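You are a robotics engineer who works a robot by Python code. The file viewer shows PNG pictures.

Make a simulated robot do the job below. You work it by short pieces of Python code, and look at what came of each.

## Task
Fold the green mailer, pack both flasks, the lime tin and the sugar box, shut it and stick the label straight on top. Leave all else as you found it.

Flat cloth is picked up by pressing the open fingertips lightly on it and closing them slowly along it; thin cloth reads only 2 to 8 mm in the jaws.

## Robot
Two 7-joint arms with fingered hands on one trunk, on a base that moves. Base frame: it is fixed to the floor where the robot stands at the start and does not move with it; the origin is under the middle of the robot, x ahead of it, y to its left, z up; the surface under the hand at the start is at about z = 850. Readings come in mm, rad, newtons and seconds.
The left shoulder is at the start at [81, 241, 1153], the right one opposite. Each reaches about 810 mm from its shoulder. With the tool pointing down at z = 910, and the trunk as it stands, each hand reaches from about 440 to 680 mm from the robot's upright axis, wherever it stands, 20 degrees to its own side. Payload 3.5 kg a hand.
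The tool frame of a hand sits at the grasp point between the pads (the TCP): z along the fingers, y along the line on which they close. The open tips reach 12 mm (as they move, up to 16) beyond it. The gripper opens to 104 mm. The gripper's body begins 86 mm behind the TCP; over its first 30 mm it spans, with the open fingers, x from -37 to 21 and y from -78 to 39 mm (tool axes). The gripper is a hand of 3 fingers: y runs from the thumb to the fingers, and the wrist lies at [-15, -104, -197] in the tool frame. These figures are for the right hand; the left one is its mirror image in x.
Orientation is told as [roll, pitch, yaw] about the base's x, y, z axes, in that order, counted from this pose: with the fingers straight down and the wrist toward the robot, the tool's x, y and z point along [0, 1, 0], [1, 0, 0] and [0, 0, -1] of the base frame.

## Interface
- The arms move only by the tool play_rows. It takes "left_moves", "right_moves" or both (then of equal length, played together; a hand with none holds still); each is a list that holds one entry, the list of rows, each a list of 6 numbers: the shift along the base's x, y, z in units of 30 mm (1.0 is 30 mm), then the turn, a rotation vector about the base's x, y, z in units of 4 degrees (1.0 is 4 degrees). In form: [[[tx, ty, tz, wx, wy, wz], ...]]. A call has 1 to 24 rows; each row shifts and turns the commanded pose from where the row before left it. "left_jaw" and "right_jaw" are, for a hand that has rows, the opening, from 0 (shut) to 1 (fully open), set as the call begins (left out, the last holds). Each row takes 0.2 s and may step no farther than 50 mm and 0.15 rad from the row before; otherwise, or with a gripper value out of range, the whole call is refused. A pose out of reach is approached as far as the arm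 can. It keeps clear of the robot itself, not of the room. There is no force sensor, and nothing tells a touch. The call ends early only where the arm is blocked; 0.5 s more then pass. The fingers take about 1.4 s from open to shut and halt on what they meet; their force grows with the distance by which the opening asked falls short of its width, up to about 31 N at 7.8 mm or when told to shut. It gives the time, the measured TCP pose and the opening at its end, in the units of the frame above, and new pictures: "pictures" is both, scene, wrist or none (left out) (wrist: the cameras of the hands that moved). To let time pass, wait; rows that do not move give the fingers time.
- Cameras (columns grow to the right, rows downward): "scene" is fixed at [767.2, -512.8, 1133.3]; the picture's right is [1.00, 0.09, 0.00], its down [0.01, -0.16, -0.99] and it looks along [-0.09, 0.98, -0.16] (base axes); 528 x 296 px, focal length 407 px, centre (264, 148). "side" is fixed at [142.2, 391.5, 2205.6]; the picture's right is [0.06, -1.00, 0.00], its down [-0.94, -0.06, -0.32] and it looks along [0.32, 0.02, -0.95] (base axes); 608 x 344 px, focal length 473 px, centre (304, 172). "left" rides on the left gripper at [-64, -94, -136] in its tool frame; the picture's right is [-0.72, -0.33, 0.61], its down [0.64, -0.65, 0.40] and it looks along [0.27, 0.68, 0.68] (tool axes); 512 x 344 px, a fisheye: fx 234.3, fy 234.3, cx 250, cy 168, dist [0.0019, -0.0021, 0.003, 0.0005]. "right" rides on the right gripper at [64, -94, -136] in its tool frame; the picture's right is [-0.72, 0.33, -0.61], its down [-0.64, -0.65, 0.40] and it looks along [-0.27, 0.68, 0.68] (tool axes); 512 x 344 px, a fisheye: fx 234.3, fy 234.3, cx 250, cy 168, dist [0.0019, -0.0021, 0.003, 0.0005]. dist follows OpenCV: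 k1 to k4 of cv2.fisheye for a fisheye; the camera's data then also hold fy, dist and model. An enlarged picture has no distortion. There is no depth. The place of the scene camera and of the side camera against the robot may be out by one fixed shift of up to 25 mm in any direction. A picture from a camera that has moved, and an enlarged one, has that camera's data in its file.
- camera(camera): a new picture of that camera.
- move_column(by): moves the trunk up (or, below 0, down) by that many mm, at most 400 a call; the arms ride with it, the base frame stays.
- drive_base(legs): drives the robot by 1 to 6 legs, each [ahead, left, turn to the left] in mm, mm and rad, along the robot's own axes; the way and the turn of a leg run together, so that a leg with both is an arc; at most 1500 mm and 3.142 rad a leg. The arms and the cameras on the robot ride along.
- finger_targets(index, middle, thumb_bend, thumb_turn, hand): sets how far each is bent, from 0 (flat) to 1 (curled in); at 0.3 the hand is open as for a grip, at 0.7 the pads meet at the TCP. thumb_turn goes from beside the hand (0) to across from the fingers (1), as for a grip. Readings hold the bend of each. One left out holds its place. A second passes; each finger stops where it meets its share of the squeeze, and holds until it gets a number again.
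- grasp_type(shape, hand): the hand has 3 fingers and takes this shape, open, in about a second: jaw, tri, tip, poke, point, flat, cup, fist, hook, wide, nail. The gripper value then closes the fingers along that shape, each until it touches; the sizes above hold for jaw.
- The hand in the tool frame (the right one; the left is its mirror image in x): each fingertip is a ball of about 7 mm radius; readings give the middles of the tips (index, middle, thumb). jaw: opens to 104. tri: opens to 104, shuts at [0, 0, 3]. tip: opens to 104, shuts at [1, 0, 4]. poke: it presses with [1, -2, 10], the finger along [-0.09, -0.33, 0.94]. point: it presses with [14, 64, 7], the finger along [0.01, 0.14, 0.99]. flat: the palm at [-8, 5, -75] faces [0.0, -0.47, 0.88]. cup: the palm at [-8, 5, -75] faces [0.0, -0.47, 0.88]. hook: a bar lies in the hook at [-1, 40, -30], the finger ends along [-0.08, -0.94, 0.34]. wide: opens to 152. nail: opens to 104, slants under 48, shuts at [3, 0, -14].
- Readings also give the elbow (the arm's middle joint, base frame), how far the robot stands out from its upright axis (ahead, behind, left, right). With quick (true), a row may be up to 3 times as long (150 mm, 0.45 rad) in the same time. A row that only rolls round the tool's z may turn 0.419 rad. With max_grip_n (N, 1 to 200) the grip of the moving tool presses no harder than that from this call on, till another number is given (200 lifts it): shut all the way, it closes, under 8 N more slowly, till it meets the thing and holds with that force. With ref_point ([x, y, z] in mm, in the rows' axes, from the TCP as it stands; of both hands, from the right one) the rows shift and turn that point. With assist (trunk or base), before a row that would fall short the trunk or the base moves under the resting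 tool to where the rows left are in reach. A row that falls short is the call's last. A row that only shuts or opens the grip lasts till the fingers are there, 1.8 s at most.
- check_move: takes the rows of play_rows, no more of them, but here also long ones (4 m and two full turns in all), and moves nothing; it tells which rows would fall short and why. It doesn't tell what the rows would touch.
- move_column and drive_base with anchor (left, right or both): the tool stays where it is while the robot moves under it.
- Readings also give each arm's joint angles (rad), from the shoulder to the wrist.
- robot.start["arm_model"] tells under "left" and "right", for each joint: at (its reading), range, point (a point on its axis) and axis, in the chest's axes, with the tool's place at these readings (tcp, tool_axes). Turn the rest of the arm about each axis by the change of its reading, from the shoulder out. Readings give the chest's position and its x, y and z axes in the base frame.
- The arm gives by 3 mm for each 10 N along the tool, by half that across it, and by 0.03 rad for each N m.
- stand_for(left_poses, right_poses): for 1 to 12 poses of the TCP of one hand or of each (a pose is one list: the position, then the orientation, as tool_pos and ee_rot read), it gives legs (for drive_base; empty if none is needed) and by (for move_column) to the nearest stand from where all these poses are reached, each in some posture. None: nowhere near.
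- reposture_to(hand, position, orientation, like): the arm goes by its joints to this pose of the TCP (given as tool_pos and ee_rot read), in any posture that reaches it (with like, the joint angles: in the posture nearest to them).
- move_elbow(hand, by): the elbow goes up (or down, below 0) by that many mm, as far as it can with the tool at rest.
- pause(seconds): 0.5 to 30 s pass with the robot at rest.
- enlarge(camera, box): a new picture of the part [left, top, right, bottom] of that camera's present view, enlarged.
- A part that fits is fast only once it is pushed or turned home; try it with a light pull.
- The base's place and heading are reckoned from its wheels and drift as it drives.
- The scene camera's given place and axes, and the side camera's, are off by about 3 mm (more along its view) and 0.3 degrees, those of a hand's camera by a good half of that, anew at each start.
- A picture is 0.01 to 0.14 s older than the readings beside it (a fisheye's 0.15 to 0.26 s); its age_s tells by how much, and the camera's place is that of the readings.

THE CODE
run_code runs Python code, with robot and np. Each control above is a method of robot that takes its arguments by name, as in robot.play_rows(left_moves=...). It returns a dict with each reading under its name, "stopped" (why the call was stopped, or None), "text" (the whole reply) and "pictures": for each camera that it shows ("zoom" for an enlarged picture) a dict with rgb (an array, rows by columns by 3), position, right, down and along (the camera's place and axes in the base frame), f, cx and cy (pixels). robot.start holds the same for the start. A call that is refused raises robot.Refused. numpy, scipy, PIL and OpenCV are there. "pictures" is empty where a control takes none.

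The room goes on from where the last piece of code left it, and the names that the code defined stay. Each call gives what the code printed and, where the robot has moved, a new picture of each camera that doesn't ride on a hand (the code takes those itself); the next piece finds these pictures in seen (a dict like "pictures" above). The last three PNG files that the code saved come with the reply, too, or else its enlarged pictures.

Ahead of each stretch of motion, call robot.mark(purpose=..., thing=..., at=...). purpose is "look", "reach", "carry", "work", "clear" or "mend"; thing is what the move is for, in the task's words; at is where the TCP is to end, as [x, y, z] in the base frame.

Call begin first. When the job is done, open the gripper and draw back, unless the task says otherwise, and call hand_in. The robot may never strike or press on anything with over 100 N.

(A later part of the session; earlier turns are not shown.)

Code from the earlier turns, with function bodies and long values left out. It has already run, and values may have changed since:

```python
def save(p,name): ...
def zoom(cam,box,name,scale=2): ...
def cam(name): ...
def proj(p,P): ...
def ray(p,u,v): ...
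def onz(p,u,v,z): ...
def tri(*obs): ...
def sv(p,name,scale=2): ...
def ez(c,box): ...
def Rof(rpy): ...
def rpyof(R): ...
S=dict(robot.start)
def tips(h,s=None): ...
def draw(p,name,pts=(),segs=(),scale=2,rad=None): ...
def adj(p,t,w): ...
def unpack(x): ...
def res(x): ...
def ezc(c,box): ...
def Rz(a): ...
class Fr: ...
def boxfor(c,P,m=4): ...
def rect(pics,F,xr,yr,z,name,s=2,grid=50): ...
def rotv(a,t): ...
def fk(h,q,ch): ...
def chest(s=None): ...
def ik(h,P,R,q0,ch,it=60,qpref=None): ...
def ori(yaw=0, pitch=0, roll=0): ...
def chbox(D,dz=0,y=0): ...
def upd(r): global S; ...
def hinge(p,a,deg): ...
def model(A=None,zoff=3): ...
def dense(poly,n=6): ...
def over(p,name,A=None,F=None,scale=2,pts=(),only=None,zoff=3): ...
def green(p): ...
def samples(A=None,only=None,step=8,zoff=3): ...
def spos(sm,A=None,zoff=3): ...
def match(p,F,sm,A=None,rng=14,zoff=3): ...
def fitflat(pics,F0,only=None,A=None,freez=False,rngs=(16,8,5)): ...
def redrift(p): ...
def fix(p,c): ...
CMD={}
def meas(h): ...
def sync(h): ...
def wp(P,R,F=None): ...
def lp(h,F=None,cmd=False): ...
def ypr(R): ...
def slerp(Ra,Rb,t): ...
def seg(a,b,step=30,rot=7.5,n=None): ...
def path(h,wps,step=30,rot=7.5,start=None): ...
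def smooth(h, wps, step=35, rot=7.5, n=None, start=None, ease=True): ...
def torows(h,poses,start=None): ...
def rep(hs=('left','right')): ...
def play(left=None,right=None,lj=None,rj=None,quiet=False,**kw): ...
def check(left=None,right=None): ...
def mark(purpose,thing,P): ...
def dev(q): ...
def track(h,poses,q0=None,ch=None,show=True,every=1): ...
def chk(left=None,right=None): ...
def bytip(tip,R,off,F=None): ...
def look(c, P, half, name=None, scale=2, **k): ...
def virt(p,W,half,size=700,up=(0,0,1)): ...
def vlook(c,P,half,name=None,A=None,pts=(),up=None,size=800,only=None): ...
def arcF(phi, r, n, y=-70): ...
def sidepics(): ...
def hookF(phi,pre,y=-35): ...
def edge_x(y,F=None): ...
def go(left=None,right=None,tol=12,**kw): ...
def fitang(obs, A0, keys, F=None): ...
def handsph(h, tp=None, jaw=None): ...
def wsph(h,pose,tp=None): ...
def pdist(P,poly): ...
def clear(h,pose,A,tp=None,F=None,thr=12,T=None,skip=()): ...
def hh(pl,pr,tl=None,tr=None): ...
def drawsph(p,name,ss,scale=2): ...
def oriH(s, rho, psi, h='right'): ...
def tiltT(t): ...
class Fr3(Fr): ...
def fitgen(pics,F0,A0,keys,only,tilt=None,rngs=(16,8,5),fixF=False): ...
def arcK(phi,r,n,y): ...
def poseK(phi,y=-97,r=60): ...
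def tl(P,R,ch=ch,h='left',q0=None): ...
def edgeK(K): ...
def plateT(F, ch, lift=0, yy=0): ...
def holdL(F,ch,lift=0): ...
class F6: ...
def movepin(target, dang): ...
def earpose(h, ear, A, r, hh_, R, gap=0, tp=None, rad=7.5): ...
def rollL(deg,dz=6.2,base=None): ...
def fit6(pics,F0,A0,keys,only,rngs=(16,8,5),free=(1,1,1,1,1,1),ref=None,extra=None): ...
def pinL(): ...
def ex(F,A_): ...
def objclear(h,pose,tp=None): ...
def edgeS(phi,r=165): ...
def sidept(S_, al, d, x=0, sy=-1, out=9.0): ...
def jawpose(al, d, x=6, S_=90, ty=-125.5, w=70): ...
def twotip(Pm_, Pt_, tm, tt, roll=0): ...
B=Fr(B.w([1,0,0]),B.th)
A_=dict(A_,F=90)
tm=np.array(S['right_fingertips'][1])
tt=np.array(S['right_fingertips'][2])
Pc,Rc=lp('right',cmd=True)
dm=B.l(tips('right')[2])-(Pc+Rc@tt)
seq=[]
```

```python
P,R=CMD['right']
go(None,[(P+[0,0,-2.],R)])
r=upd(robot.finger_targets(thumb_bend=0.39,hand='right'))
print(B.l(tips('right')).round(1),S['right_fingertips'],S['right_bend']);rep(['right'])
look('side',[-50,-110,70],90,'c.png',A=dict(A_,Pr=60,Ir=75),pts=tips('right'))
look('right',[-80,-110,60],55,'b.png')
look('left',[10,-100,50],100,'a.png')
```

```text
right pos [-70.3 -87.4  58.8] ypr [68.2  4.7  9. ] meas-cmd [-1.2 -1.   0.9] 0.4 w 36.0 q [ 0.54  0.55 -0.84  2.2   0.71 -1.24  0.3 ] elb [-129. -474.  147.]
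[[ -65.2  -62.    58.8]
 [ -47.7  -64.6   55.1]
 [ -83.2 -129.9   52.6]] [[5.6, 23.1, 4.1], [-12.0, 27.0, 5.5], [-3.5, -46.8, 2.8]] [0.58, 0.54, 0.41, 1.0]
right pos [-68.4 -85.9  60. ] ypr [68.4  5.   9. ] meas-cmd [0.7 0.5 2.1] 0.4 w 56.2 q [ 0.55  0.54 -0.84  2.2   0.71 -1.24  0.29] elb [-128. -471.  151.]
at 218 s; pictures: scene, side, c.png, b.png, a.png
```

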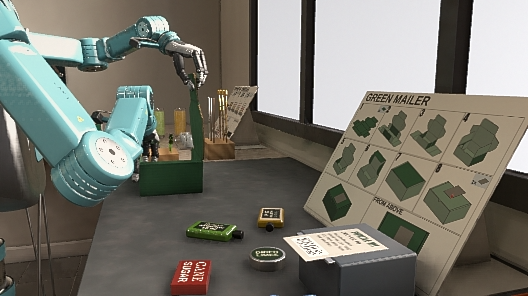

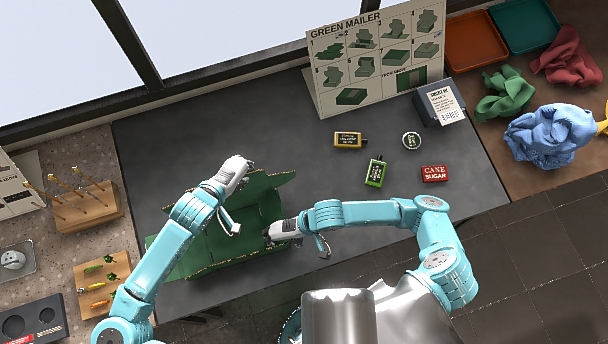

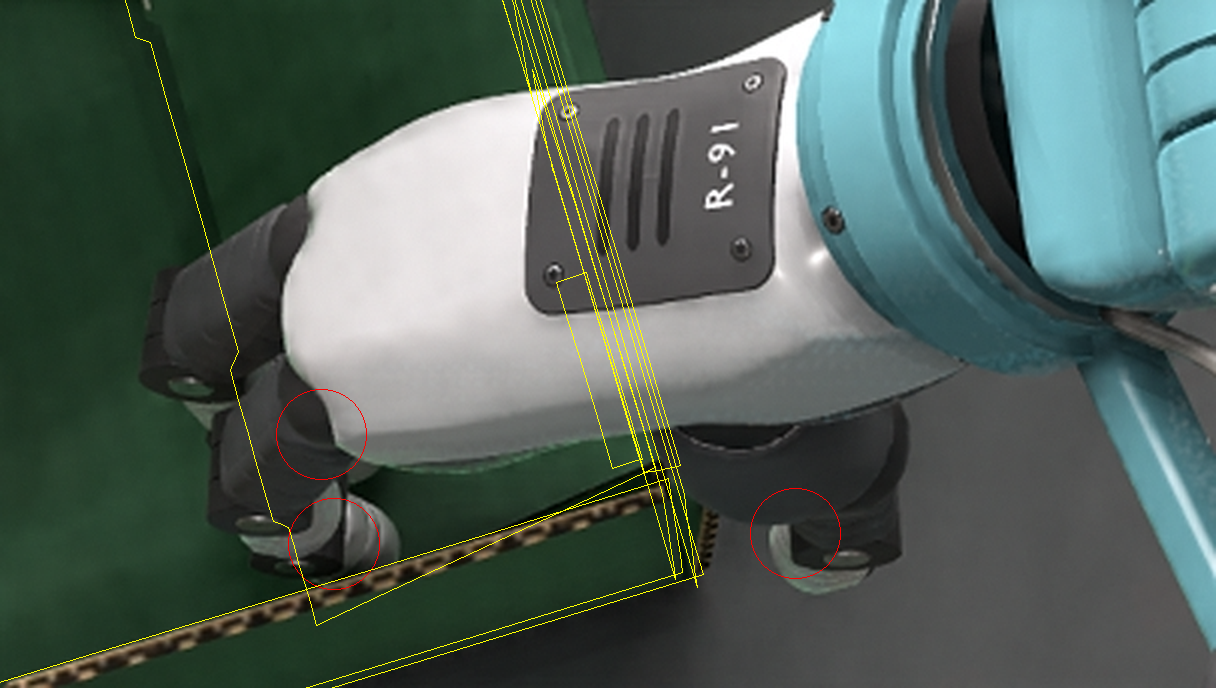

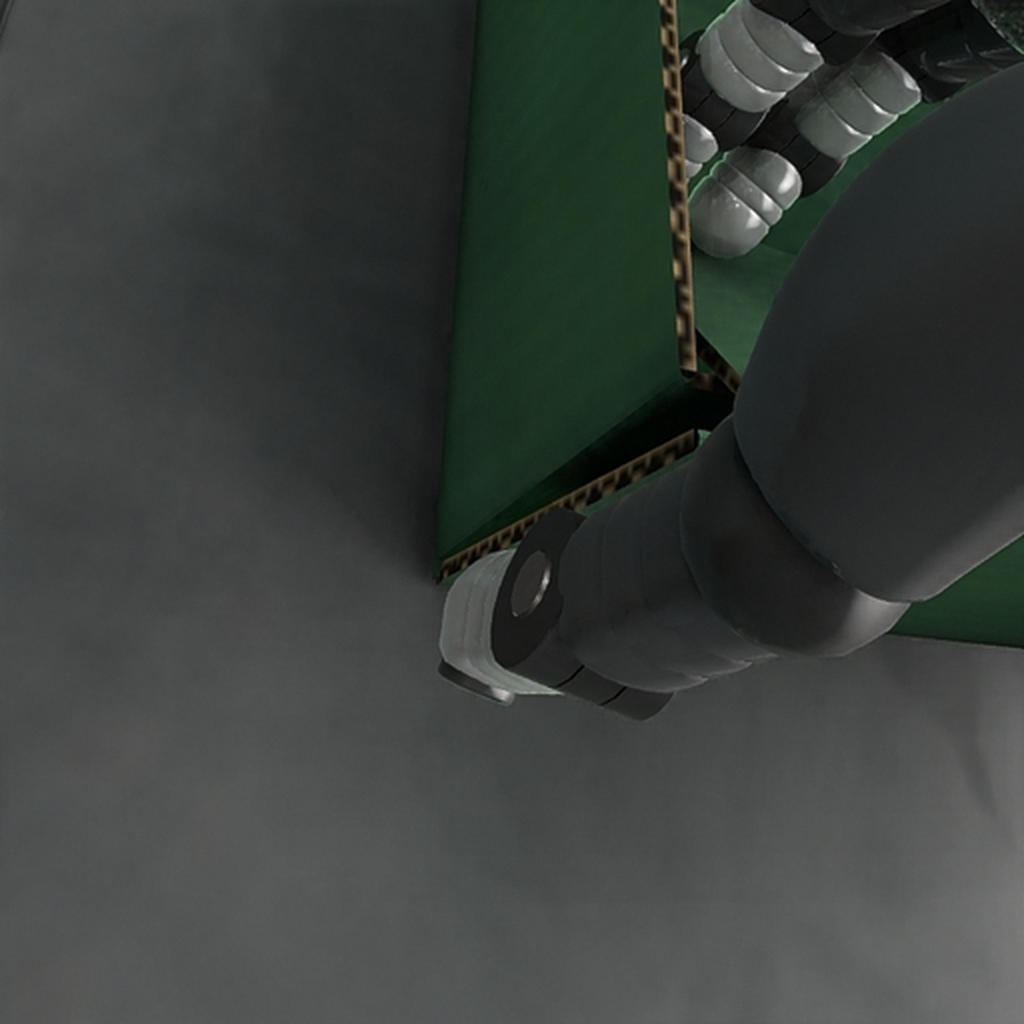

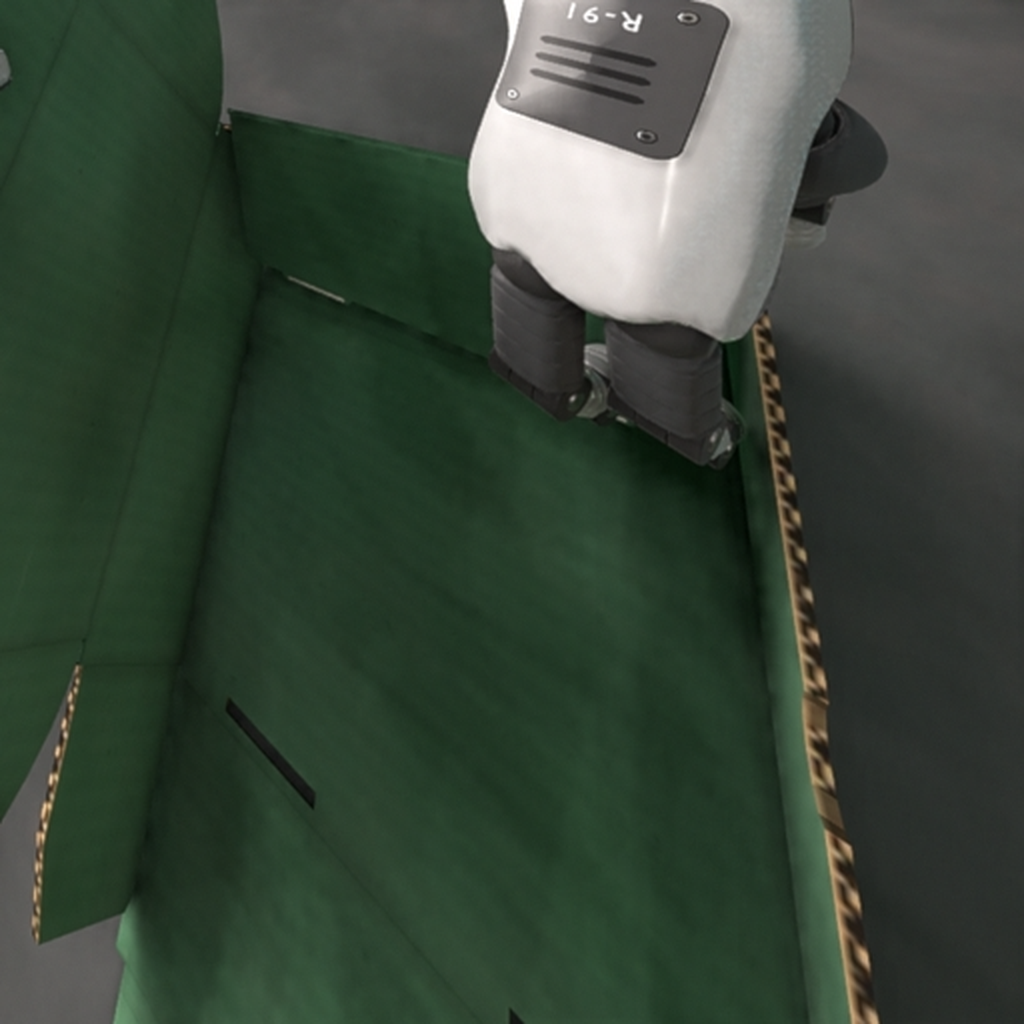

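```python
tm=np.array(S['right_fingertips'][1]);tt=np.array(S['right_fingertips'][2])
Pc,Rc=lp('right',cmd=True);FMc=Pc+Rc@tm
seq=[bytip(FMc+[1*k,0,-0.3*k],ori(yaw,pit,roll),tm) for k,(yaw,pit,roll) in enumerate(((74,5,8),(80,5,6),(86,5,4),(89,5,3)),1)]
for p in seq: print((B.l(p[0]+p[1]@tt)).round(1),(B.l(p[0]+p[1]@np.array(S['right_fingertips'][0]))).round(1))
go(None,seq,max_grip_n=10)
print(B.l(tips('right')).round(1),S['right_fingertips'])
look('right',[-70,-110,60],55,'b.png')
look('side',[-50,-110,70],90,'c.png',A=dict(A_,Pr=60,Ir=75),pts=tips('right'))
```

```text
[ -76.2 -133.7   50.1] [-65.  -64.4  56.1]
[ -67.8 -136.4   49.5] [-64.1 -66.2  55.2]
[ -59.2 -138.2   48.9] [-63.  -68.1  54.3]
[ -54.3 -138.9   48.4] [-61.9 -69.   53.7]
right pos [-57.4 -92.5  55.5] ypr [89.1  4.8  2.9] meas-cmd [-0.7 -0.   0. ] 0.2 w 55.6 q [ 0.68  0.59 -0.9   2.07  1.   -1.17 -0.14] elb [-102. -474.  174.]
[[ -63.2  -68.2   53.3]
 [ -45.1  -65.3   51.7]
 [ -54.9 -138.9   48.6]] [[6.1, 23.9, 4.5], [-12.0, 27.0, 5.5], [-3.5, -46.8, 2.8]]
at 219 s; pictures: scene, side, b.png, c.png
```

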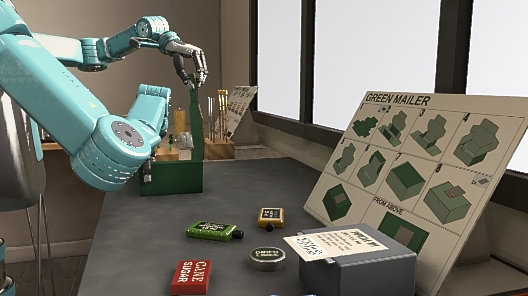

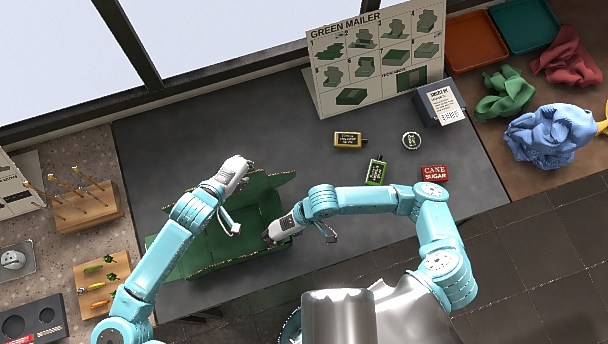

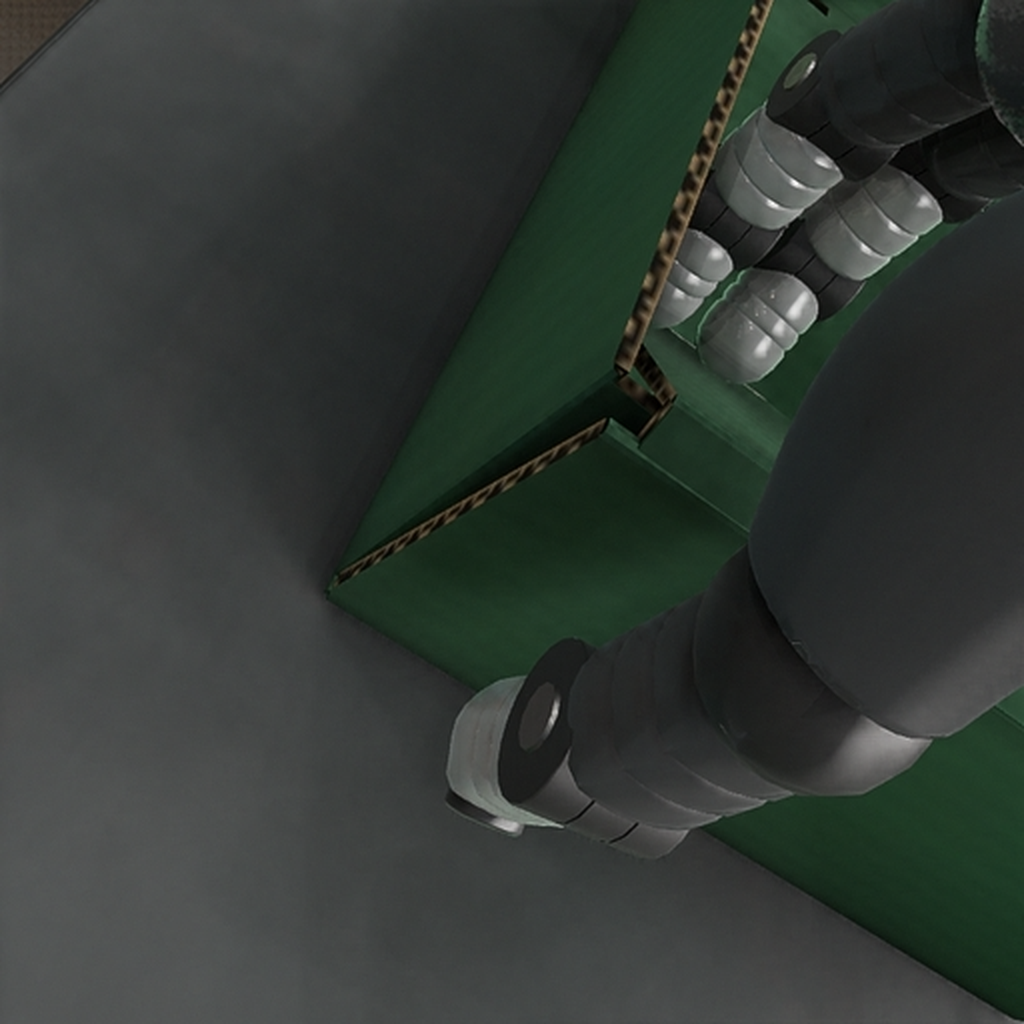

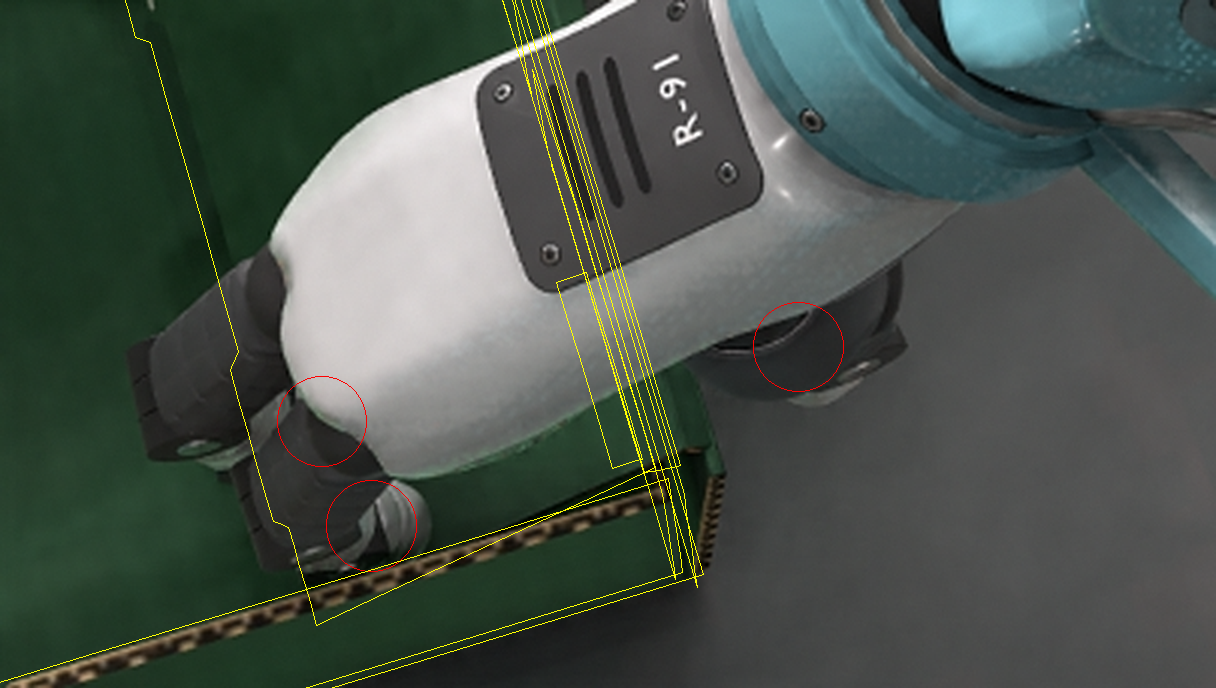

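```python
P,R=CMD['right'];Pc,Rc=lp('right',cmd=True)
pr=[wp(Pc+[dx,dy,dz],ori(89.5,pit,roll)) for dx,dy,dz,pit,roll in ((0,-2,-5,4.5,3),(0,-5,-10,4,2.5),(0,-9,-14,3,2),(0,-13,-17,2,1.5),(0,-17,-19,1,1),(0,-20,-20,0,0.5),(0,-21,-20,0,0))]
go(None,pr,rj=0.0,max_grip_n=12)
print(B.l(tips('right')).round(1),S['right_fingertips'],S['right_bend'])
look('right',[-70,-110,60],55,'b.png')
look('side',[0,-110,50],120,'c.png',A=dict(A_,Pr=90,Ir=90))
look('left',[10,-100,40],100,'a.png')
```

```text
right pos [ -55.9 -113.    36. ] ypr [89.6 -0.4  0.1] meas-cmd [0.7 0.5 0.5] 0.4 w 33.8 q [ 0.67  0.61 -0.94  2.09  0.94 -1.22 -0.15] elb [-103. -481.  176.]
[[ -62.7  -86.6   31.2]
 [ -45.4  -86.7   31.4]
 [ -57.8 -133.7   33.3]] [[6.9, 26.4, 4.6], [-10.4, 26.4, 4.4], [1.7, -20.7, 2.8]] [0.55, 0.56, 0.59, 1.0]
at 222 s; pictures: scene, side, b.png, c.png, a.png
```

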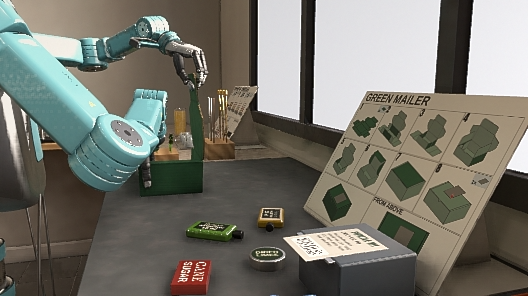

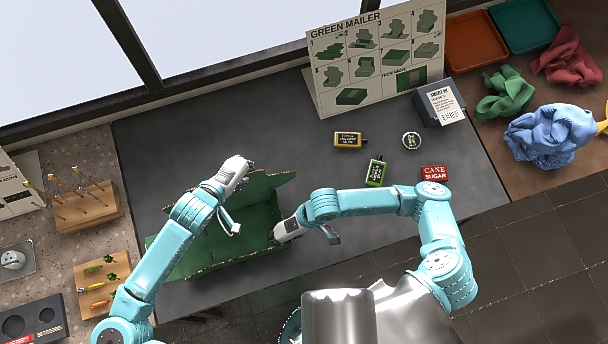

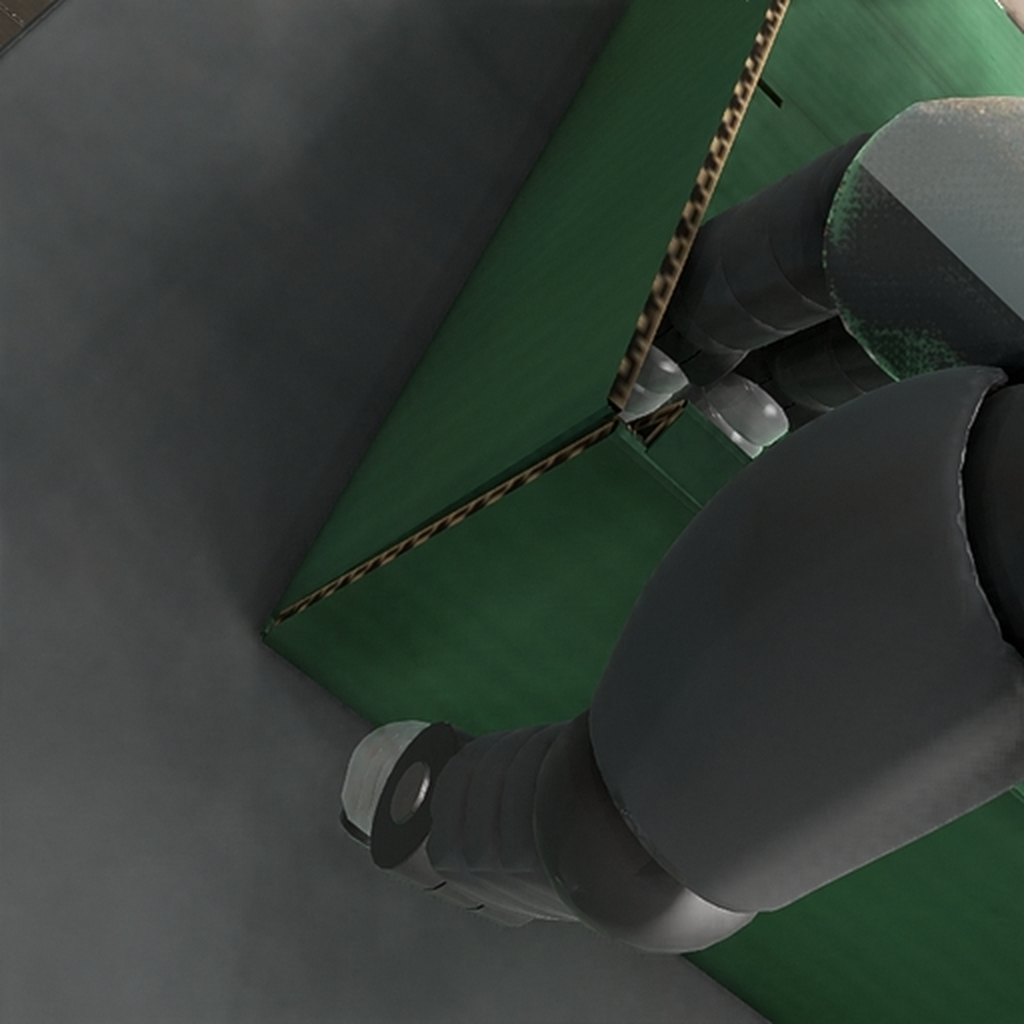

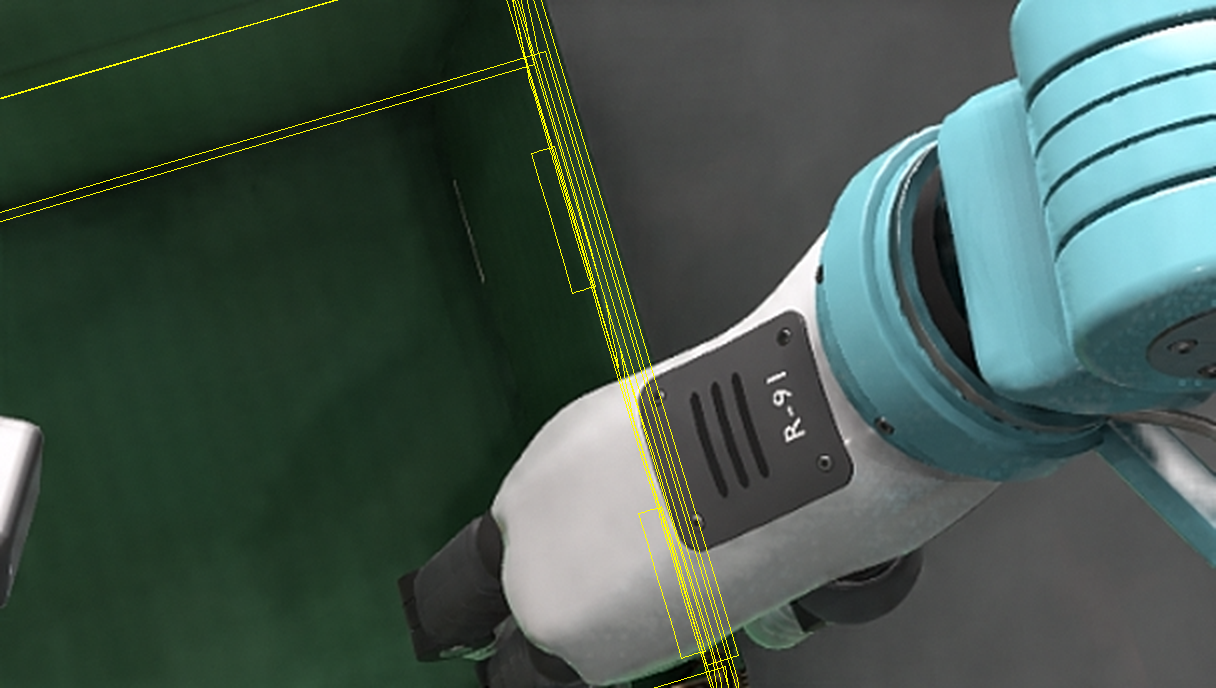

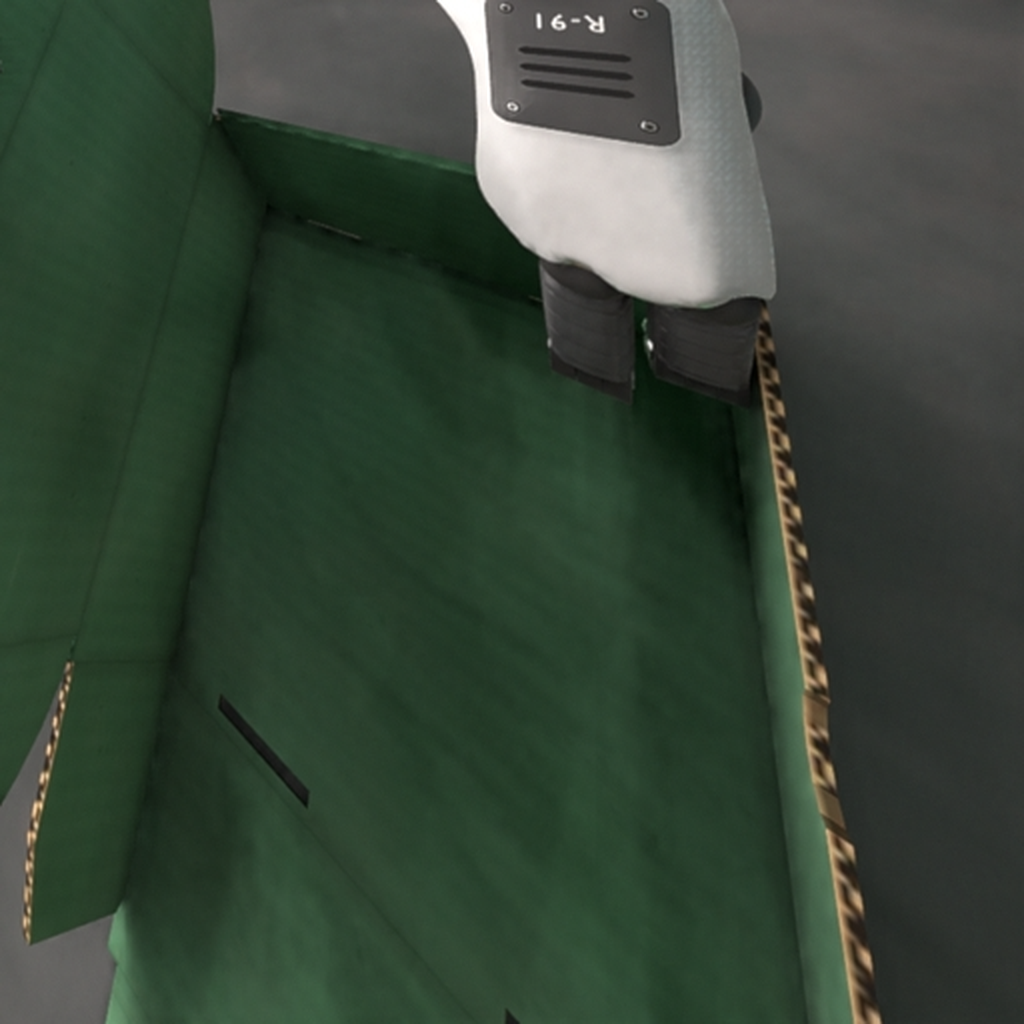

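```python
Pc,Rc=lp('right',cmd=True)
go(None,[wp(Pc+[0,2,-0.5],Rc),wp(Pc+[0,4,-1],Rc),wp(Pc+[0,4,-1],Rc)],rj=0.0,max_grip_n=12)
print(B.l(tips('right')).round(1),S['right_fingertips'],S['right_bend'])
look('right',[-70,-110,60],55,'b.png')
look('side',[0,-110,50],120,'c.png',A=dict(A_,Pr=90,Ir=90))
look('left',[10,-100,40],100,'a.png')
```

```text
right pos [ -56.  -110.8   33.8] ypr [89.6 -0.5  0.1] meas-cmd [ 0.6 -1.4 -0.7] 0.5 w 20.8 q [ 0.68  0.6  -0.95  2.08  0.94 -1.22 -0.15] elb [-100. -479.  178.]
[[ -62.5  -88.2   30.6]
 [ -45.2  -88.9   29.8]
 [ -57.  -115.7   32.6]] [[6.7, 22.6, 3.0], [-10.6, 22.0, 3.8], [1.0, -4.9, 1.2]] [0.59, 0.59, 0.66, 1.0]
at 223 s; pictures: scene, side, b.png, c.png, a.png
```

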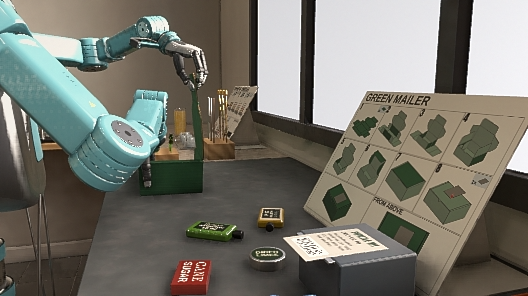

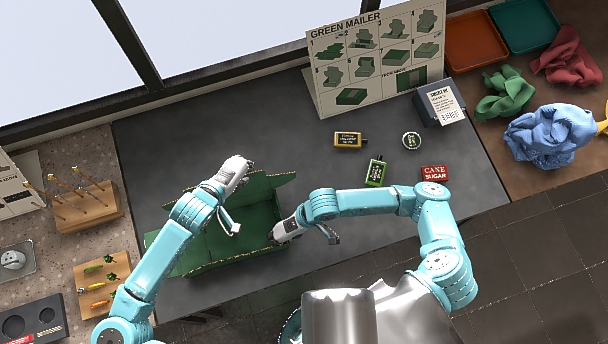

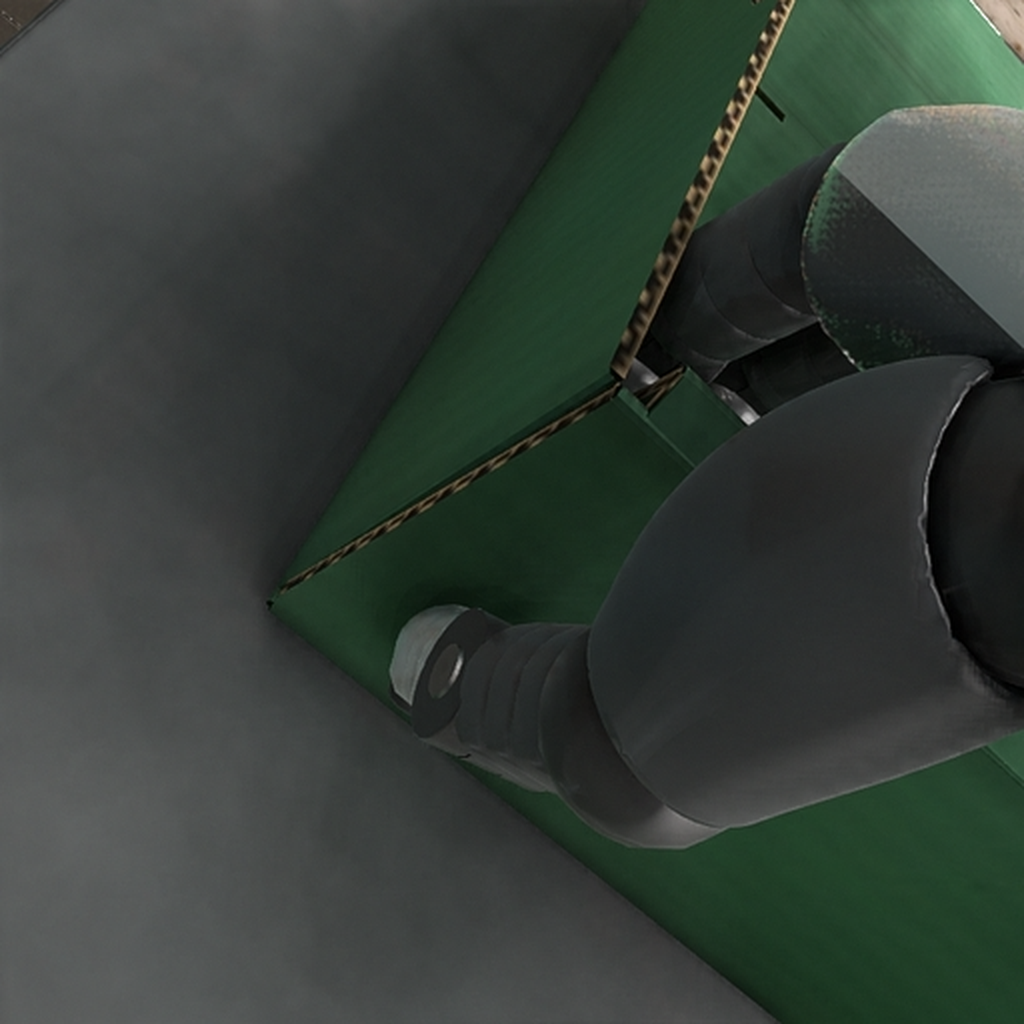

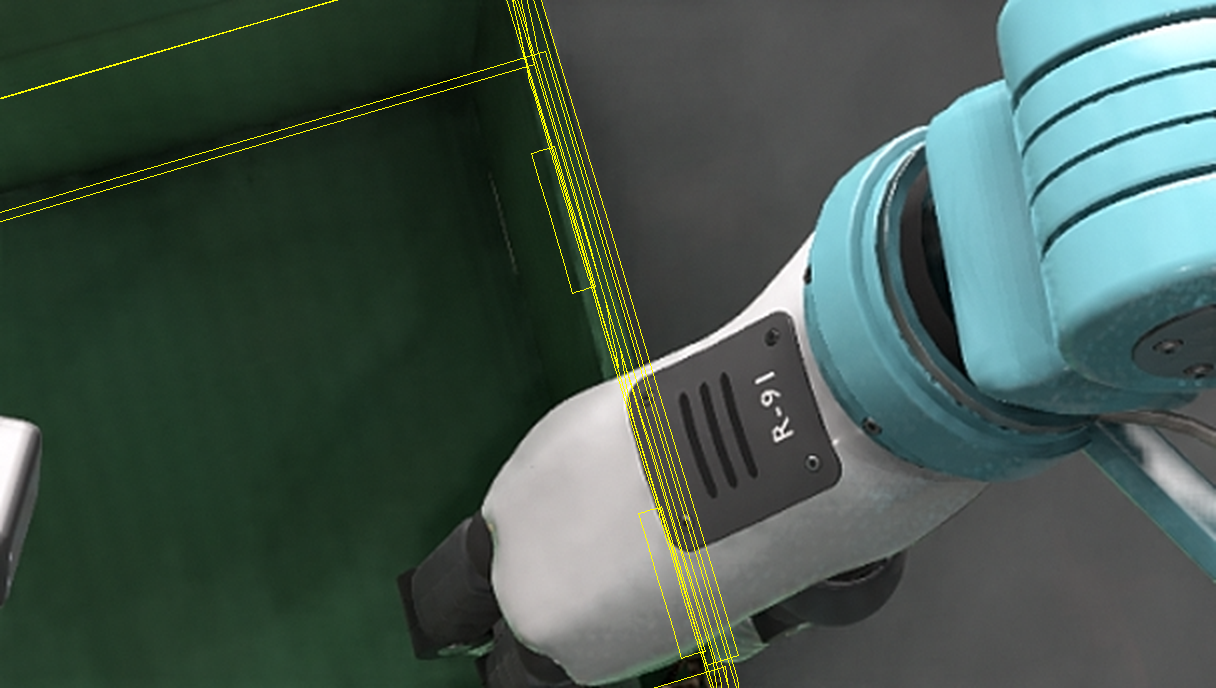

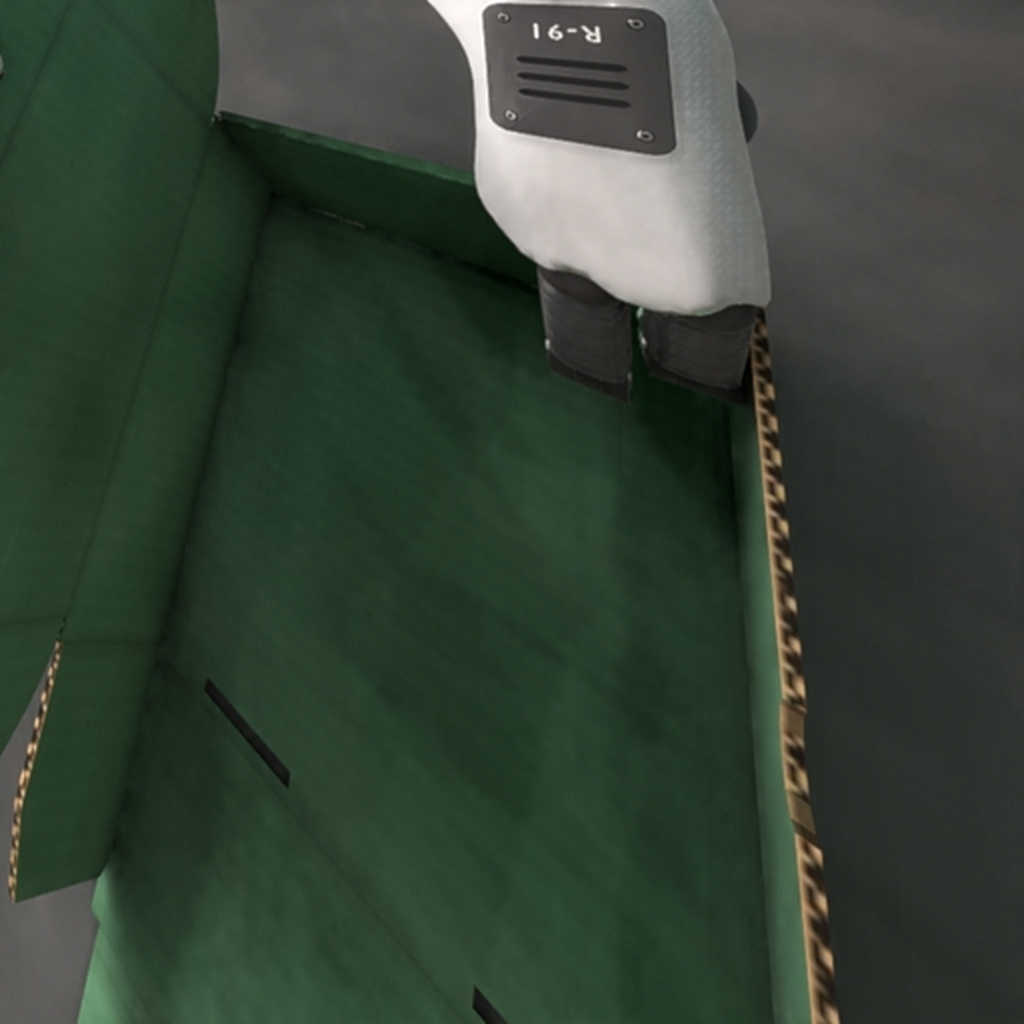

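```python
Pc,Rc=lp('right',cmd=True)
go(None,[wp(Pc+[0,-2,0],Rc),wp(Pc+[0,-3,0],Rc),wp(Pc+[0,-3,0],Rc)],rj=0.0,max_grip_n=200)
print(B.l(tips('right')).round(1),S['right_fingertips'],S['right_bend'])
look('right',[-70,-110,75],35,'b.png')
look('side',[0,-110,50],120,'c.png')
look('left',[40,-105,30],60,'a.png')
```

```text
right pos [ -56.5 -112.7   35.7] ypr [89.4 -0.4  0.4] meas-cmd [ 0.2 -0.2  1.2] 0.6 w 16.2 q [ 0.67  0.61 -0.94  2.08  0.94 -1.22 -0.14] elb [-105. -483.  175.]
[[ -61.5  -93.4   32.9]
 [ -44.9  -94.2   33.4]
 [ -57.6 -112.4   35.9]] [[5.2, 19.2, 2.7], [-11.4, 18.6, 2.1], [1.1, 0.3, -0.2]] [0.62, 0.62, 0.74, 1.0]
at 224 s; pictures: scene, side, b.png, c.png, a.png
```

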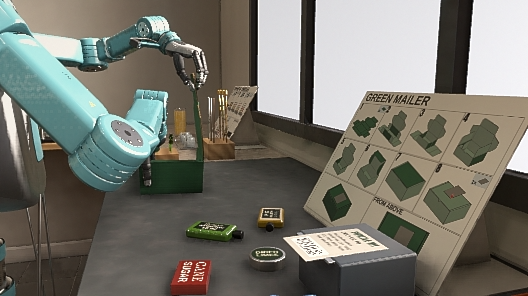

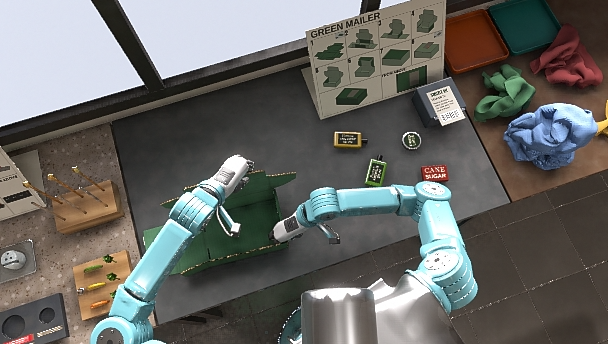

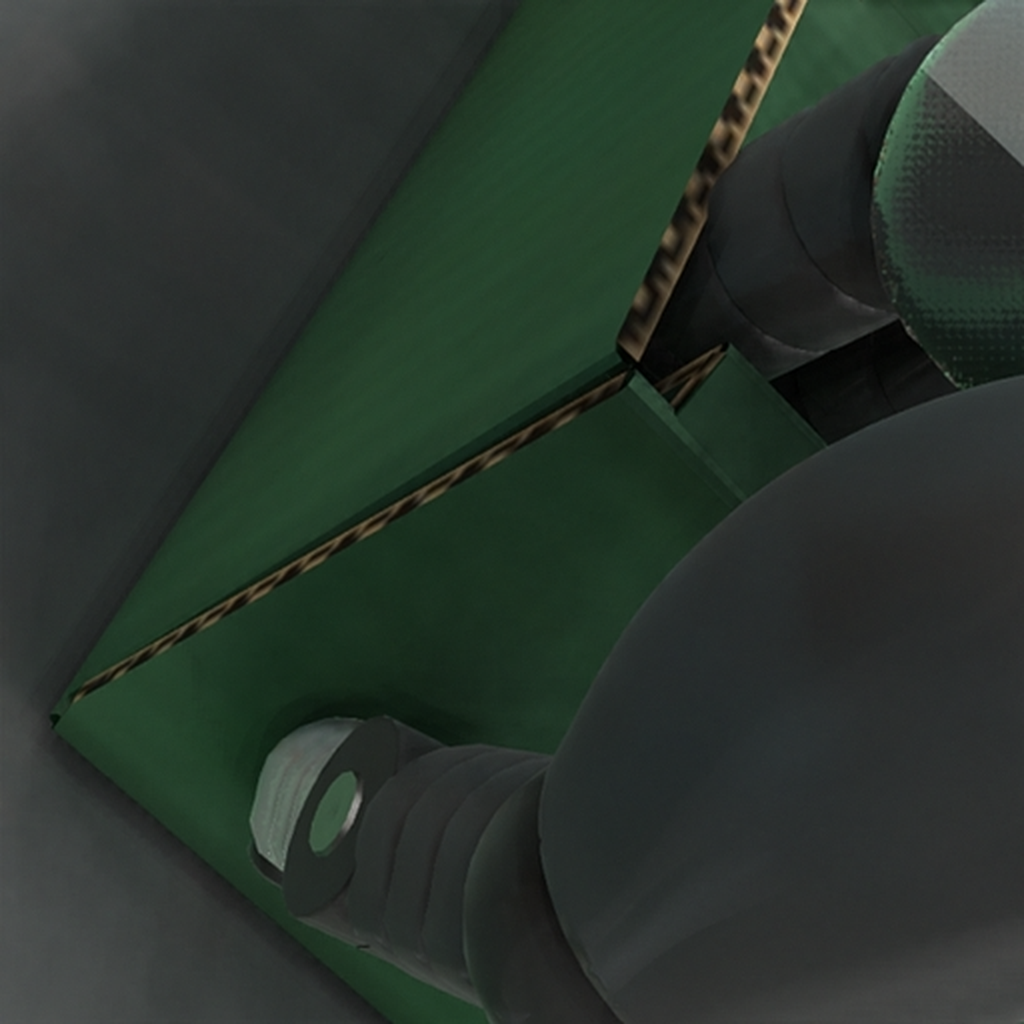

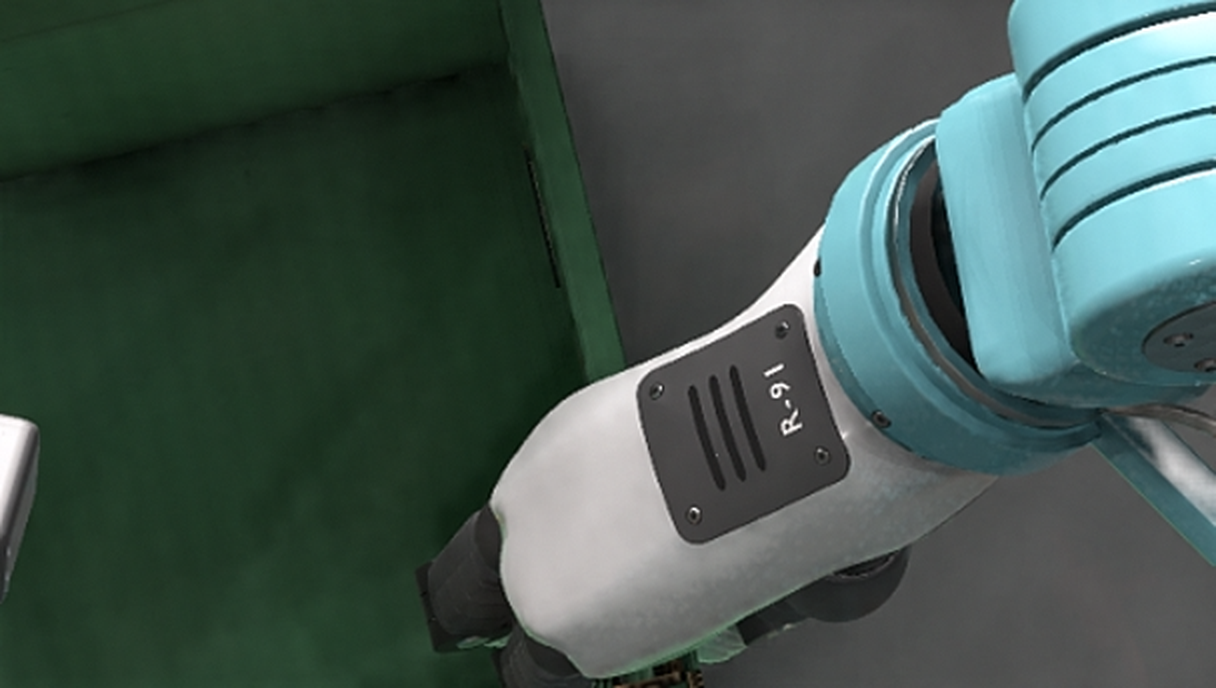

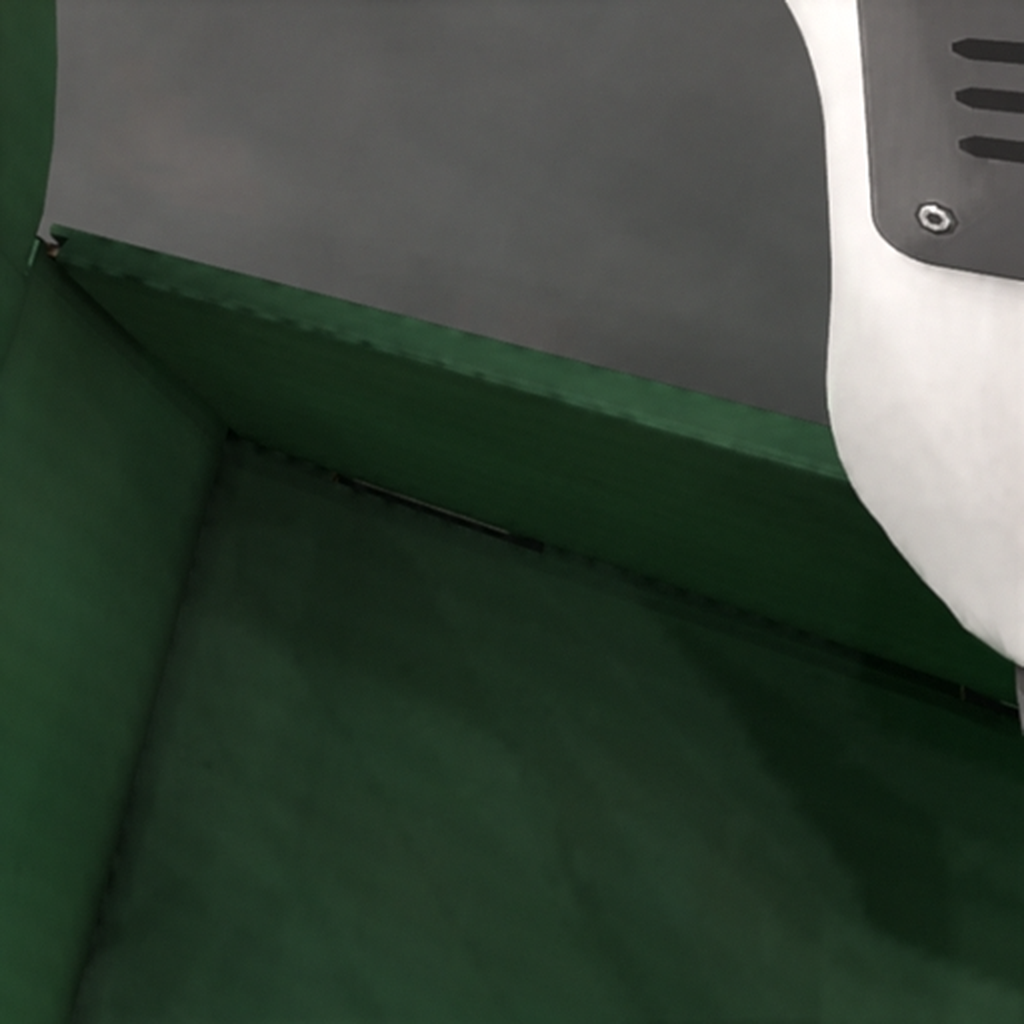

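```python
print(S['text'][:900])
Pc,Rc=lp('right',cmd=True)
r=go(None,[wp(Pc+[0,0,-2.5],ori(89,-1.5,0)),wp(Pc+[0,0,-5],ori(88.5,-3,0)),wp(Pc+[0,0,-7],ori(88,-4,0))])
print(r['text'][:300])
print(B.l(tips('right')).round(1),S['right_fingertips'],S['right_bend'])
look('right',[-70,-110,75],35,'b.png')
look('side',[40,-105,30],45,'c.png')
look('left',[40,-105,30],60,'a.png')
```

```text
t: 0.0
left_tool_pos: [401.0, 433.1, 986.4]
left_ee_rot: [0.0, -0.001, -0.001]
left_width: 103.7
left_shape: jaw
left_bend: [0.3, 0.3, 0.3, 0.97]
left_fingertips: [[-6.3, 57.5, 3.0], [10.5, 59.0, 3.6], [-0.2, -58.8, 2.7]]
left_joint angles: [0.098, 0.983, 0.632, 2.257, 1.127, -1.71, 0.279]
left_elbow: [92.6, 501.4, 996.4]
right_tool_pos: [499.6, 62.8, 968.9]
right_ee_rot: [0.001, 0.0, 0.001]
right_width: 103.7
right_shape: jaw
right_bend: [0.3, 0.3, 0.3, 0.97]
right_fingertips: [[6.5, 58.4, 3.4], [-10.7, 58.4, 3.8], [0.1, -59.0, 1.1]]
right_joint angles: [1.567, 0.038, -1.349, 1.695, -2.386, 1.784, -1.676]
right_elbow: [380.9, -221.7, 1105.0]
trunk travel left (down, up): [-250.0, 504.0]
robot x, y, heading: [0.8, 0.4, -0.002]
stands out: [576.0, 240.0, 572.0, 299.0]
chest position: [62.3, 0.8, 1156.5]
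chest axes: [[0.9853, 0.0, -0.1709], [0.0, 1.0, 0.0], [0.1709, 0.0, 0.9853]]
right pos [ -56.6 -111.8   31.9] ypr [87.9 -3.7 -0.2] meas-cmd [0.1 0.7 4.4] 0.4 w 15.8 q [ 0.7   0.58 -0.97  2.07  0.89 -1.28 -0.09] elb [-101. -472.  174.]
t: 224.8
left_tool_pos: [510.1, 551.6, 1122.7]
left_ee_rot: [-0.021, -0.297, -0.376]
left_width: 8.5
left_shape: wide
left_bend: [0.72, 0.74, 0.64, 1.0]
left_fingertips: [[-5.5, 6.3, 0.3], [9.8, -5.9, -1.4], [-5.6, -9.0, -0.1]]
left_joint angles: [1.58, 0.475, -1.3, 1.723, 1.353, -0.878, 0.227]
left
[[ -61.3  -94.    27.7]
 [ -45.5  -94.6   27.8]
 [ -57.3 -111.9   31.6]] [[5.4, 17.8, 3.1], [-10.4, 17.8, 3.0], [0.7, -0.1, 0.3]] [0.63, 0.63, 0.74, 1.0]
at 225 s; pictures: scene, side, b.png, c.png, a.png
```

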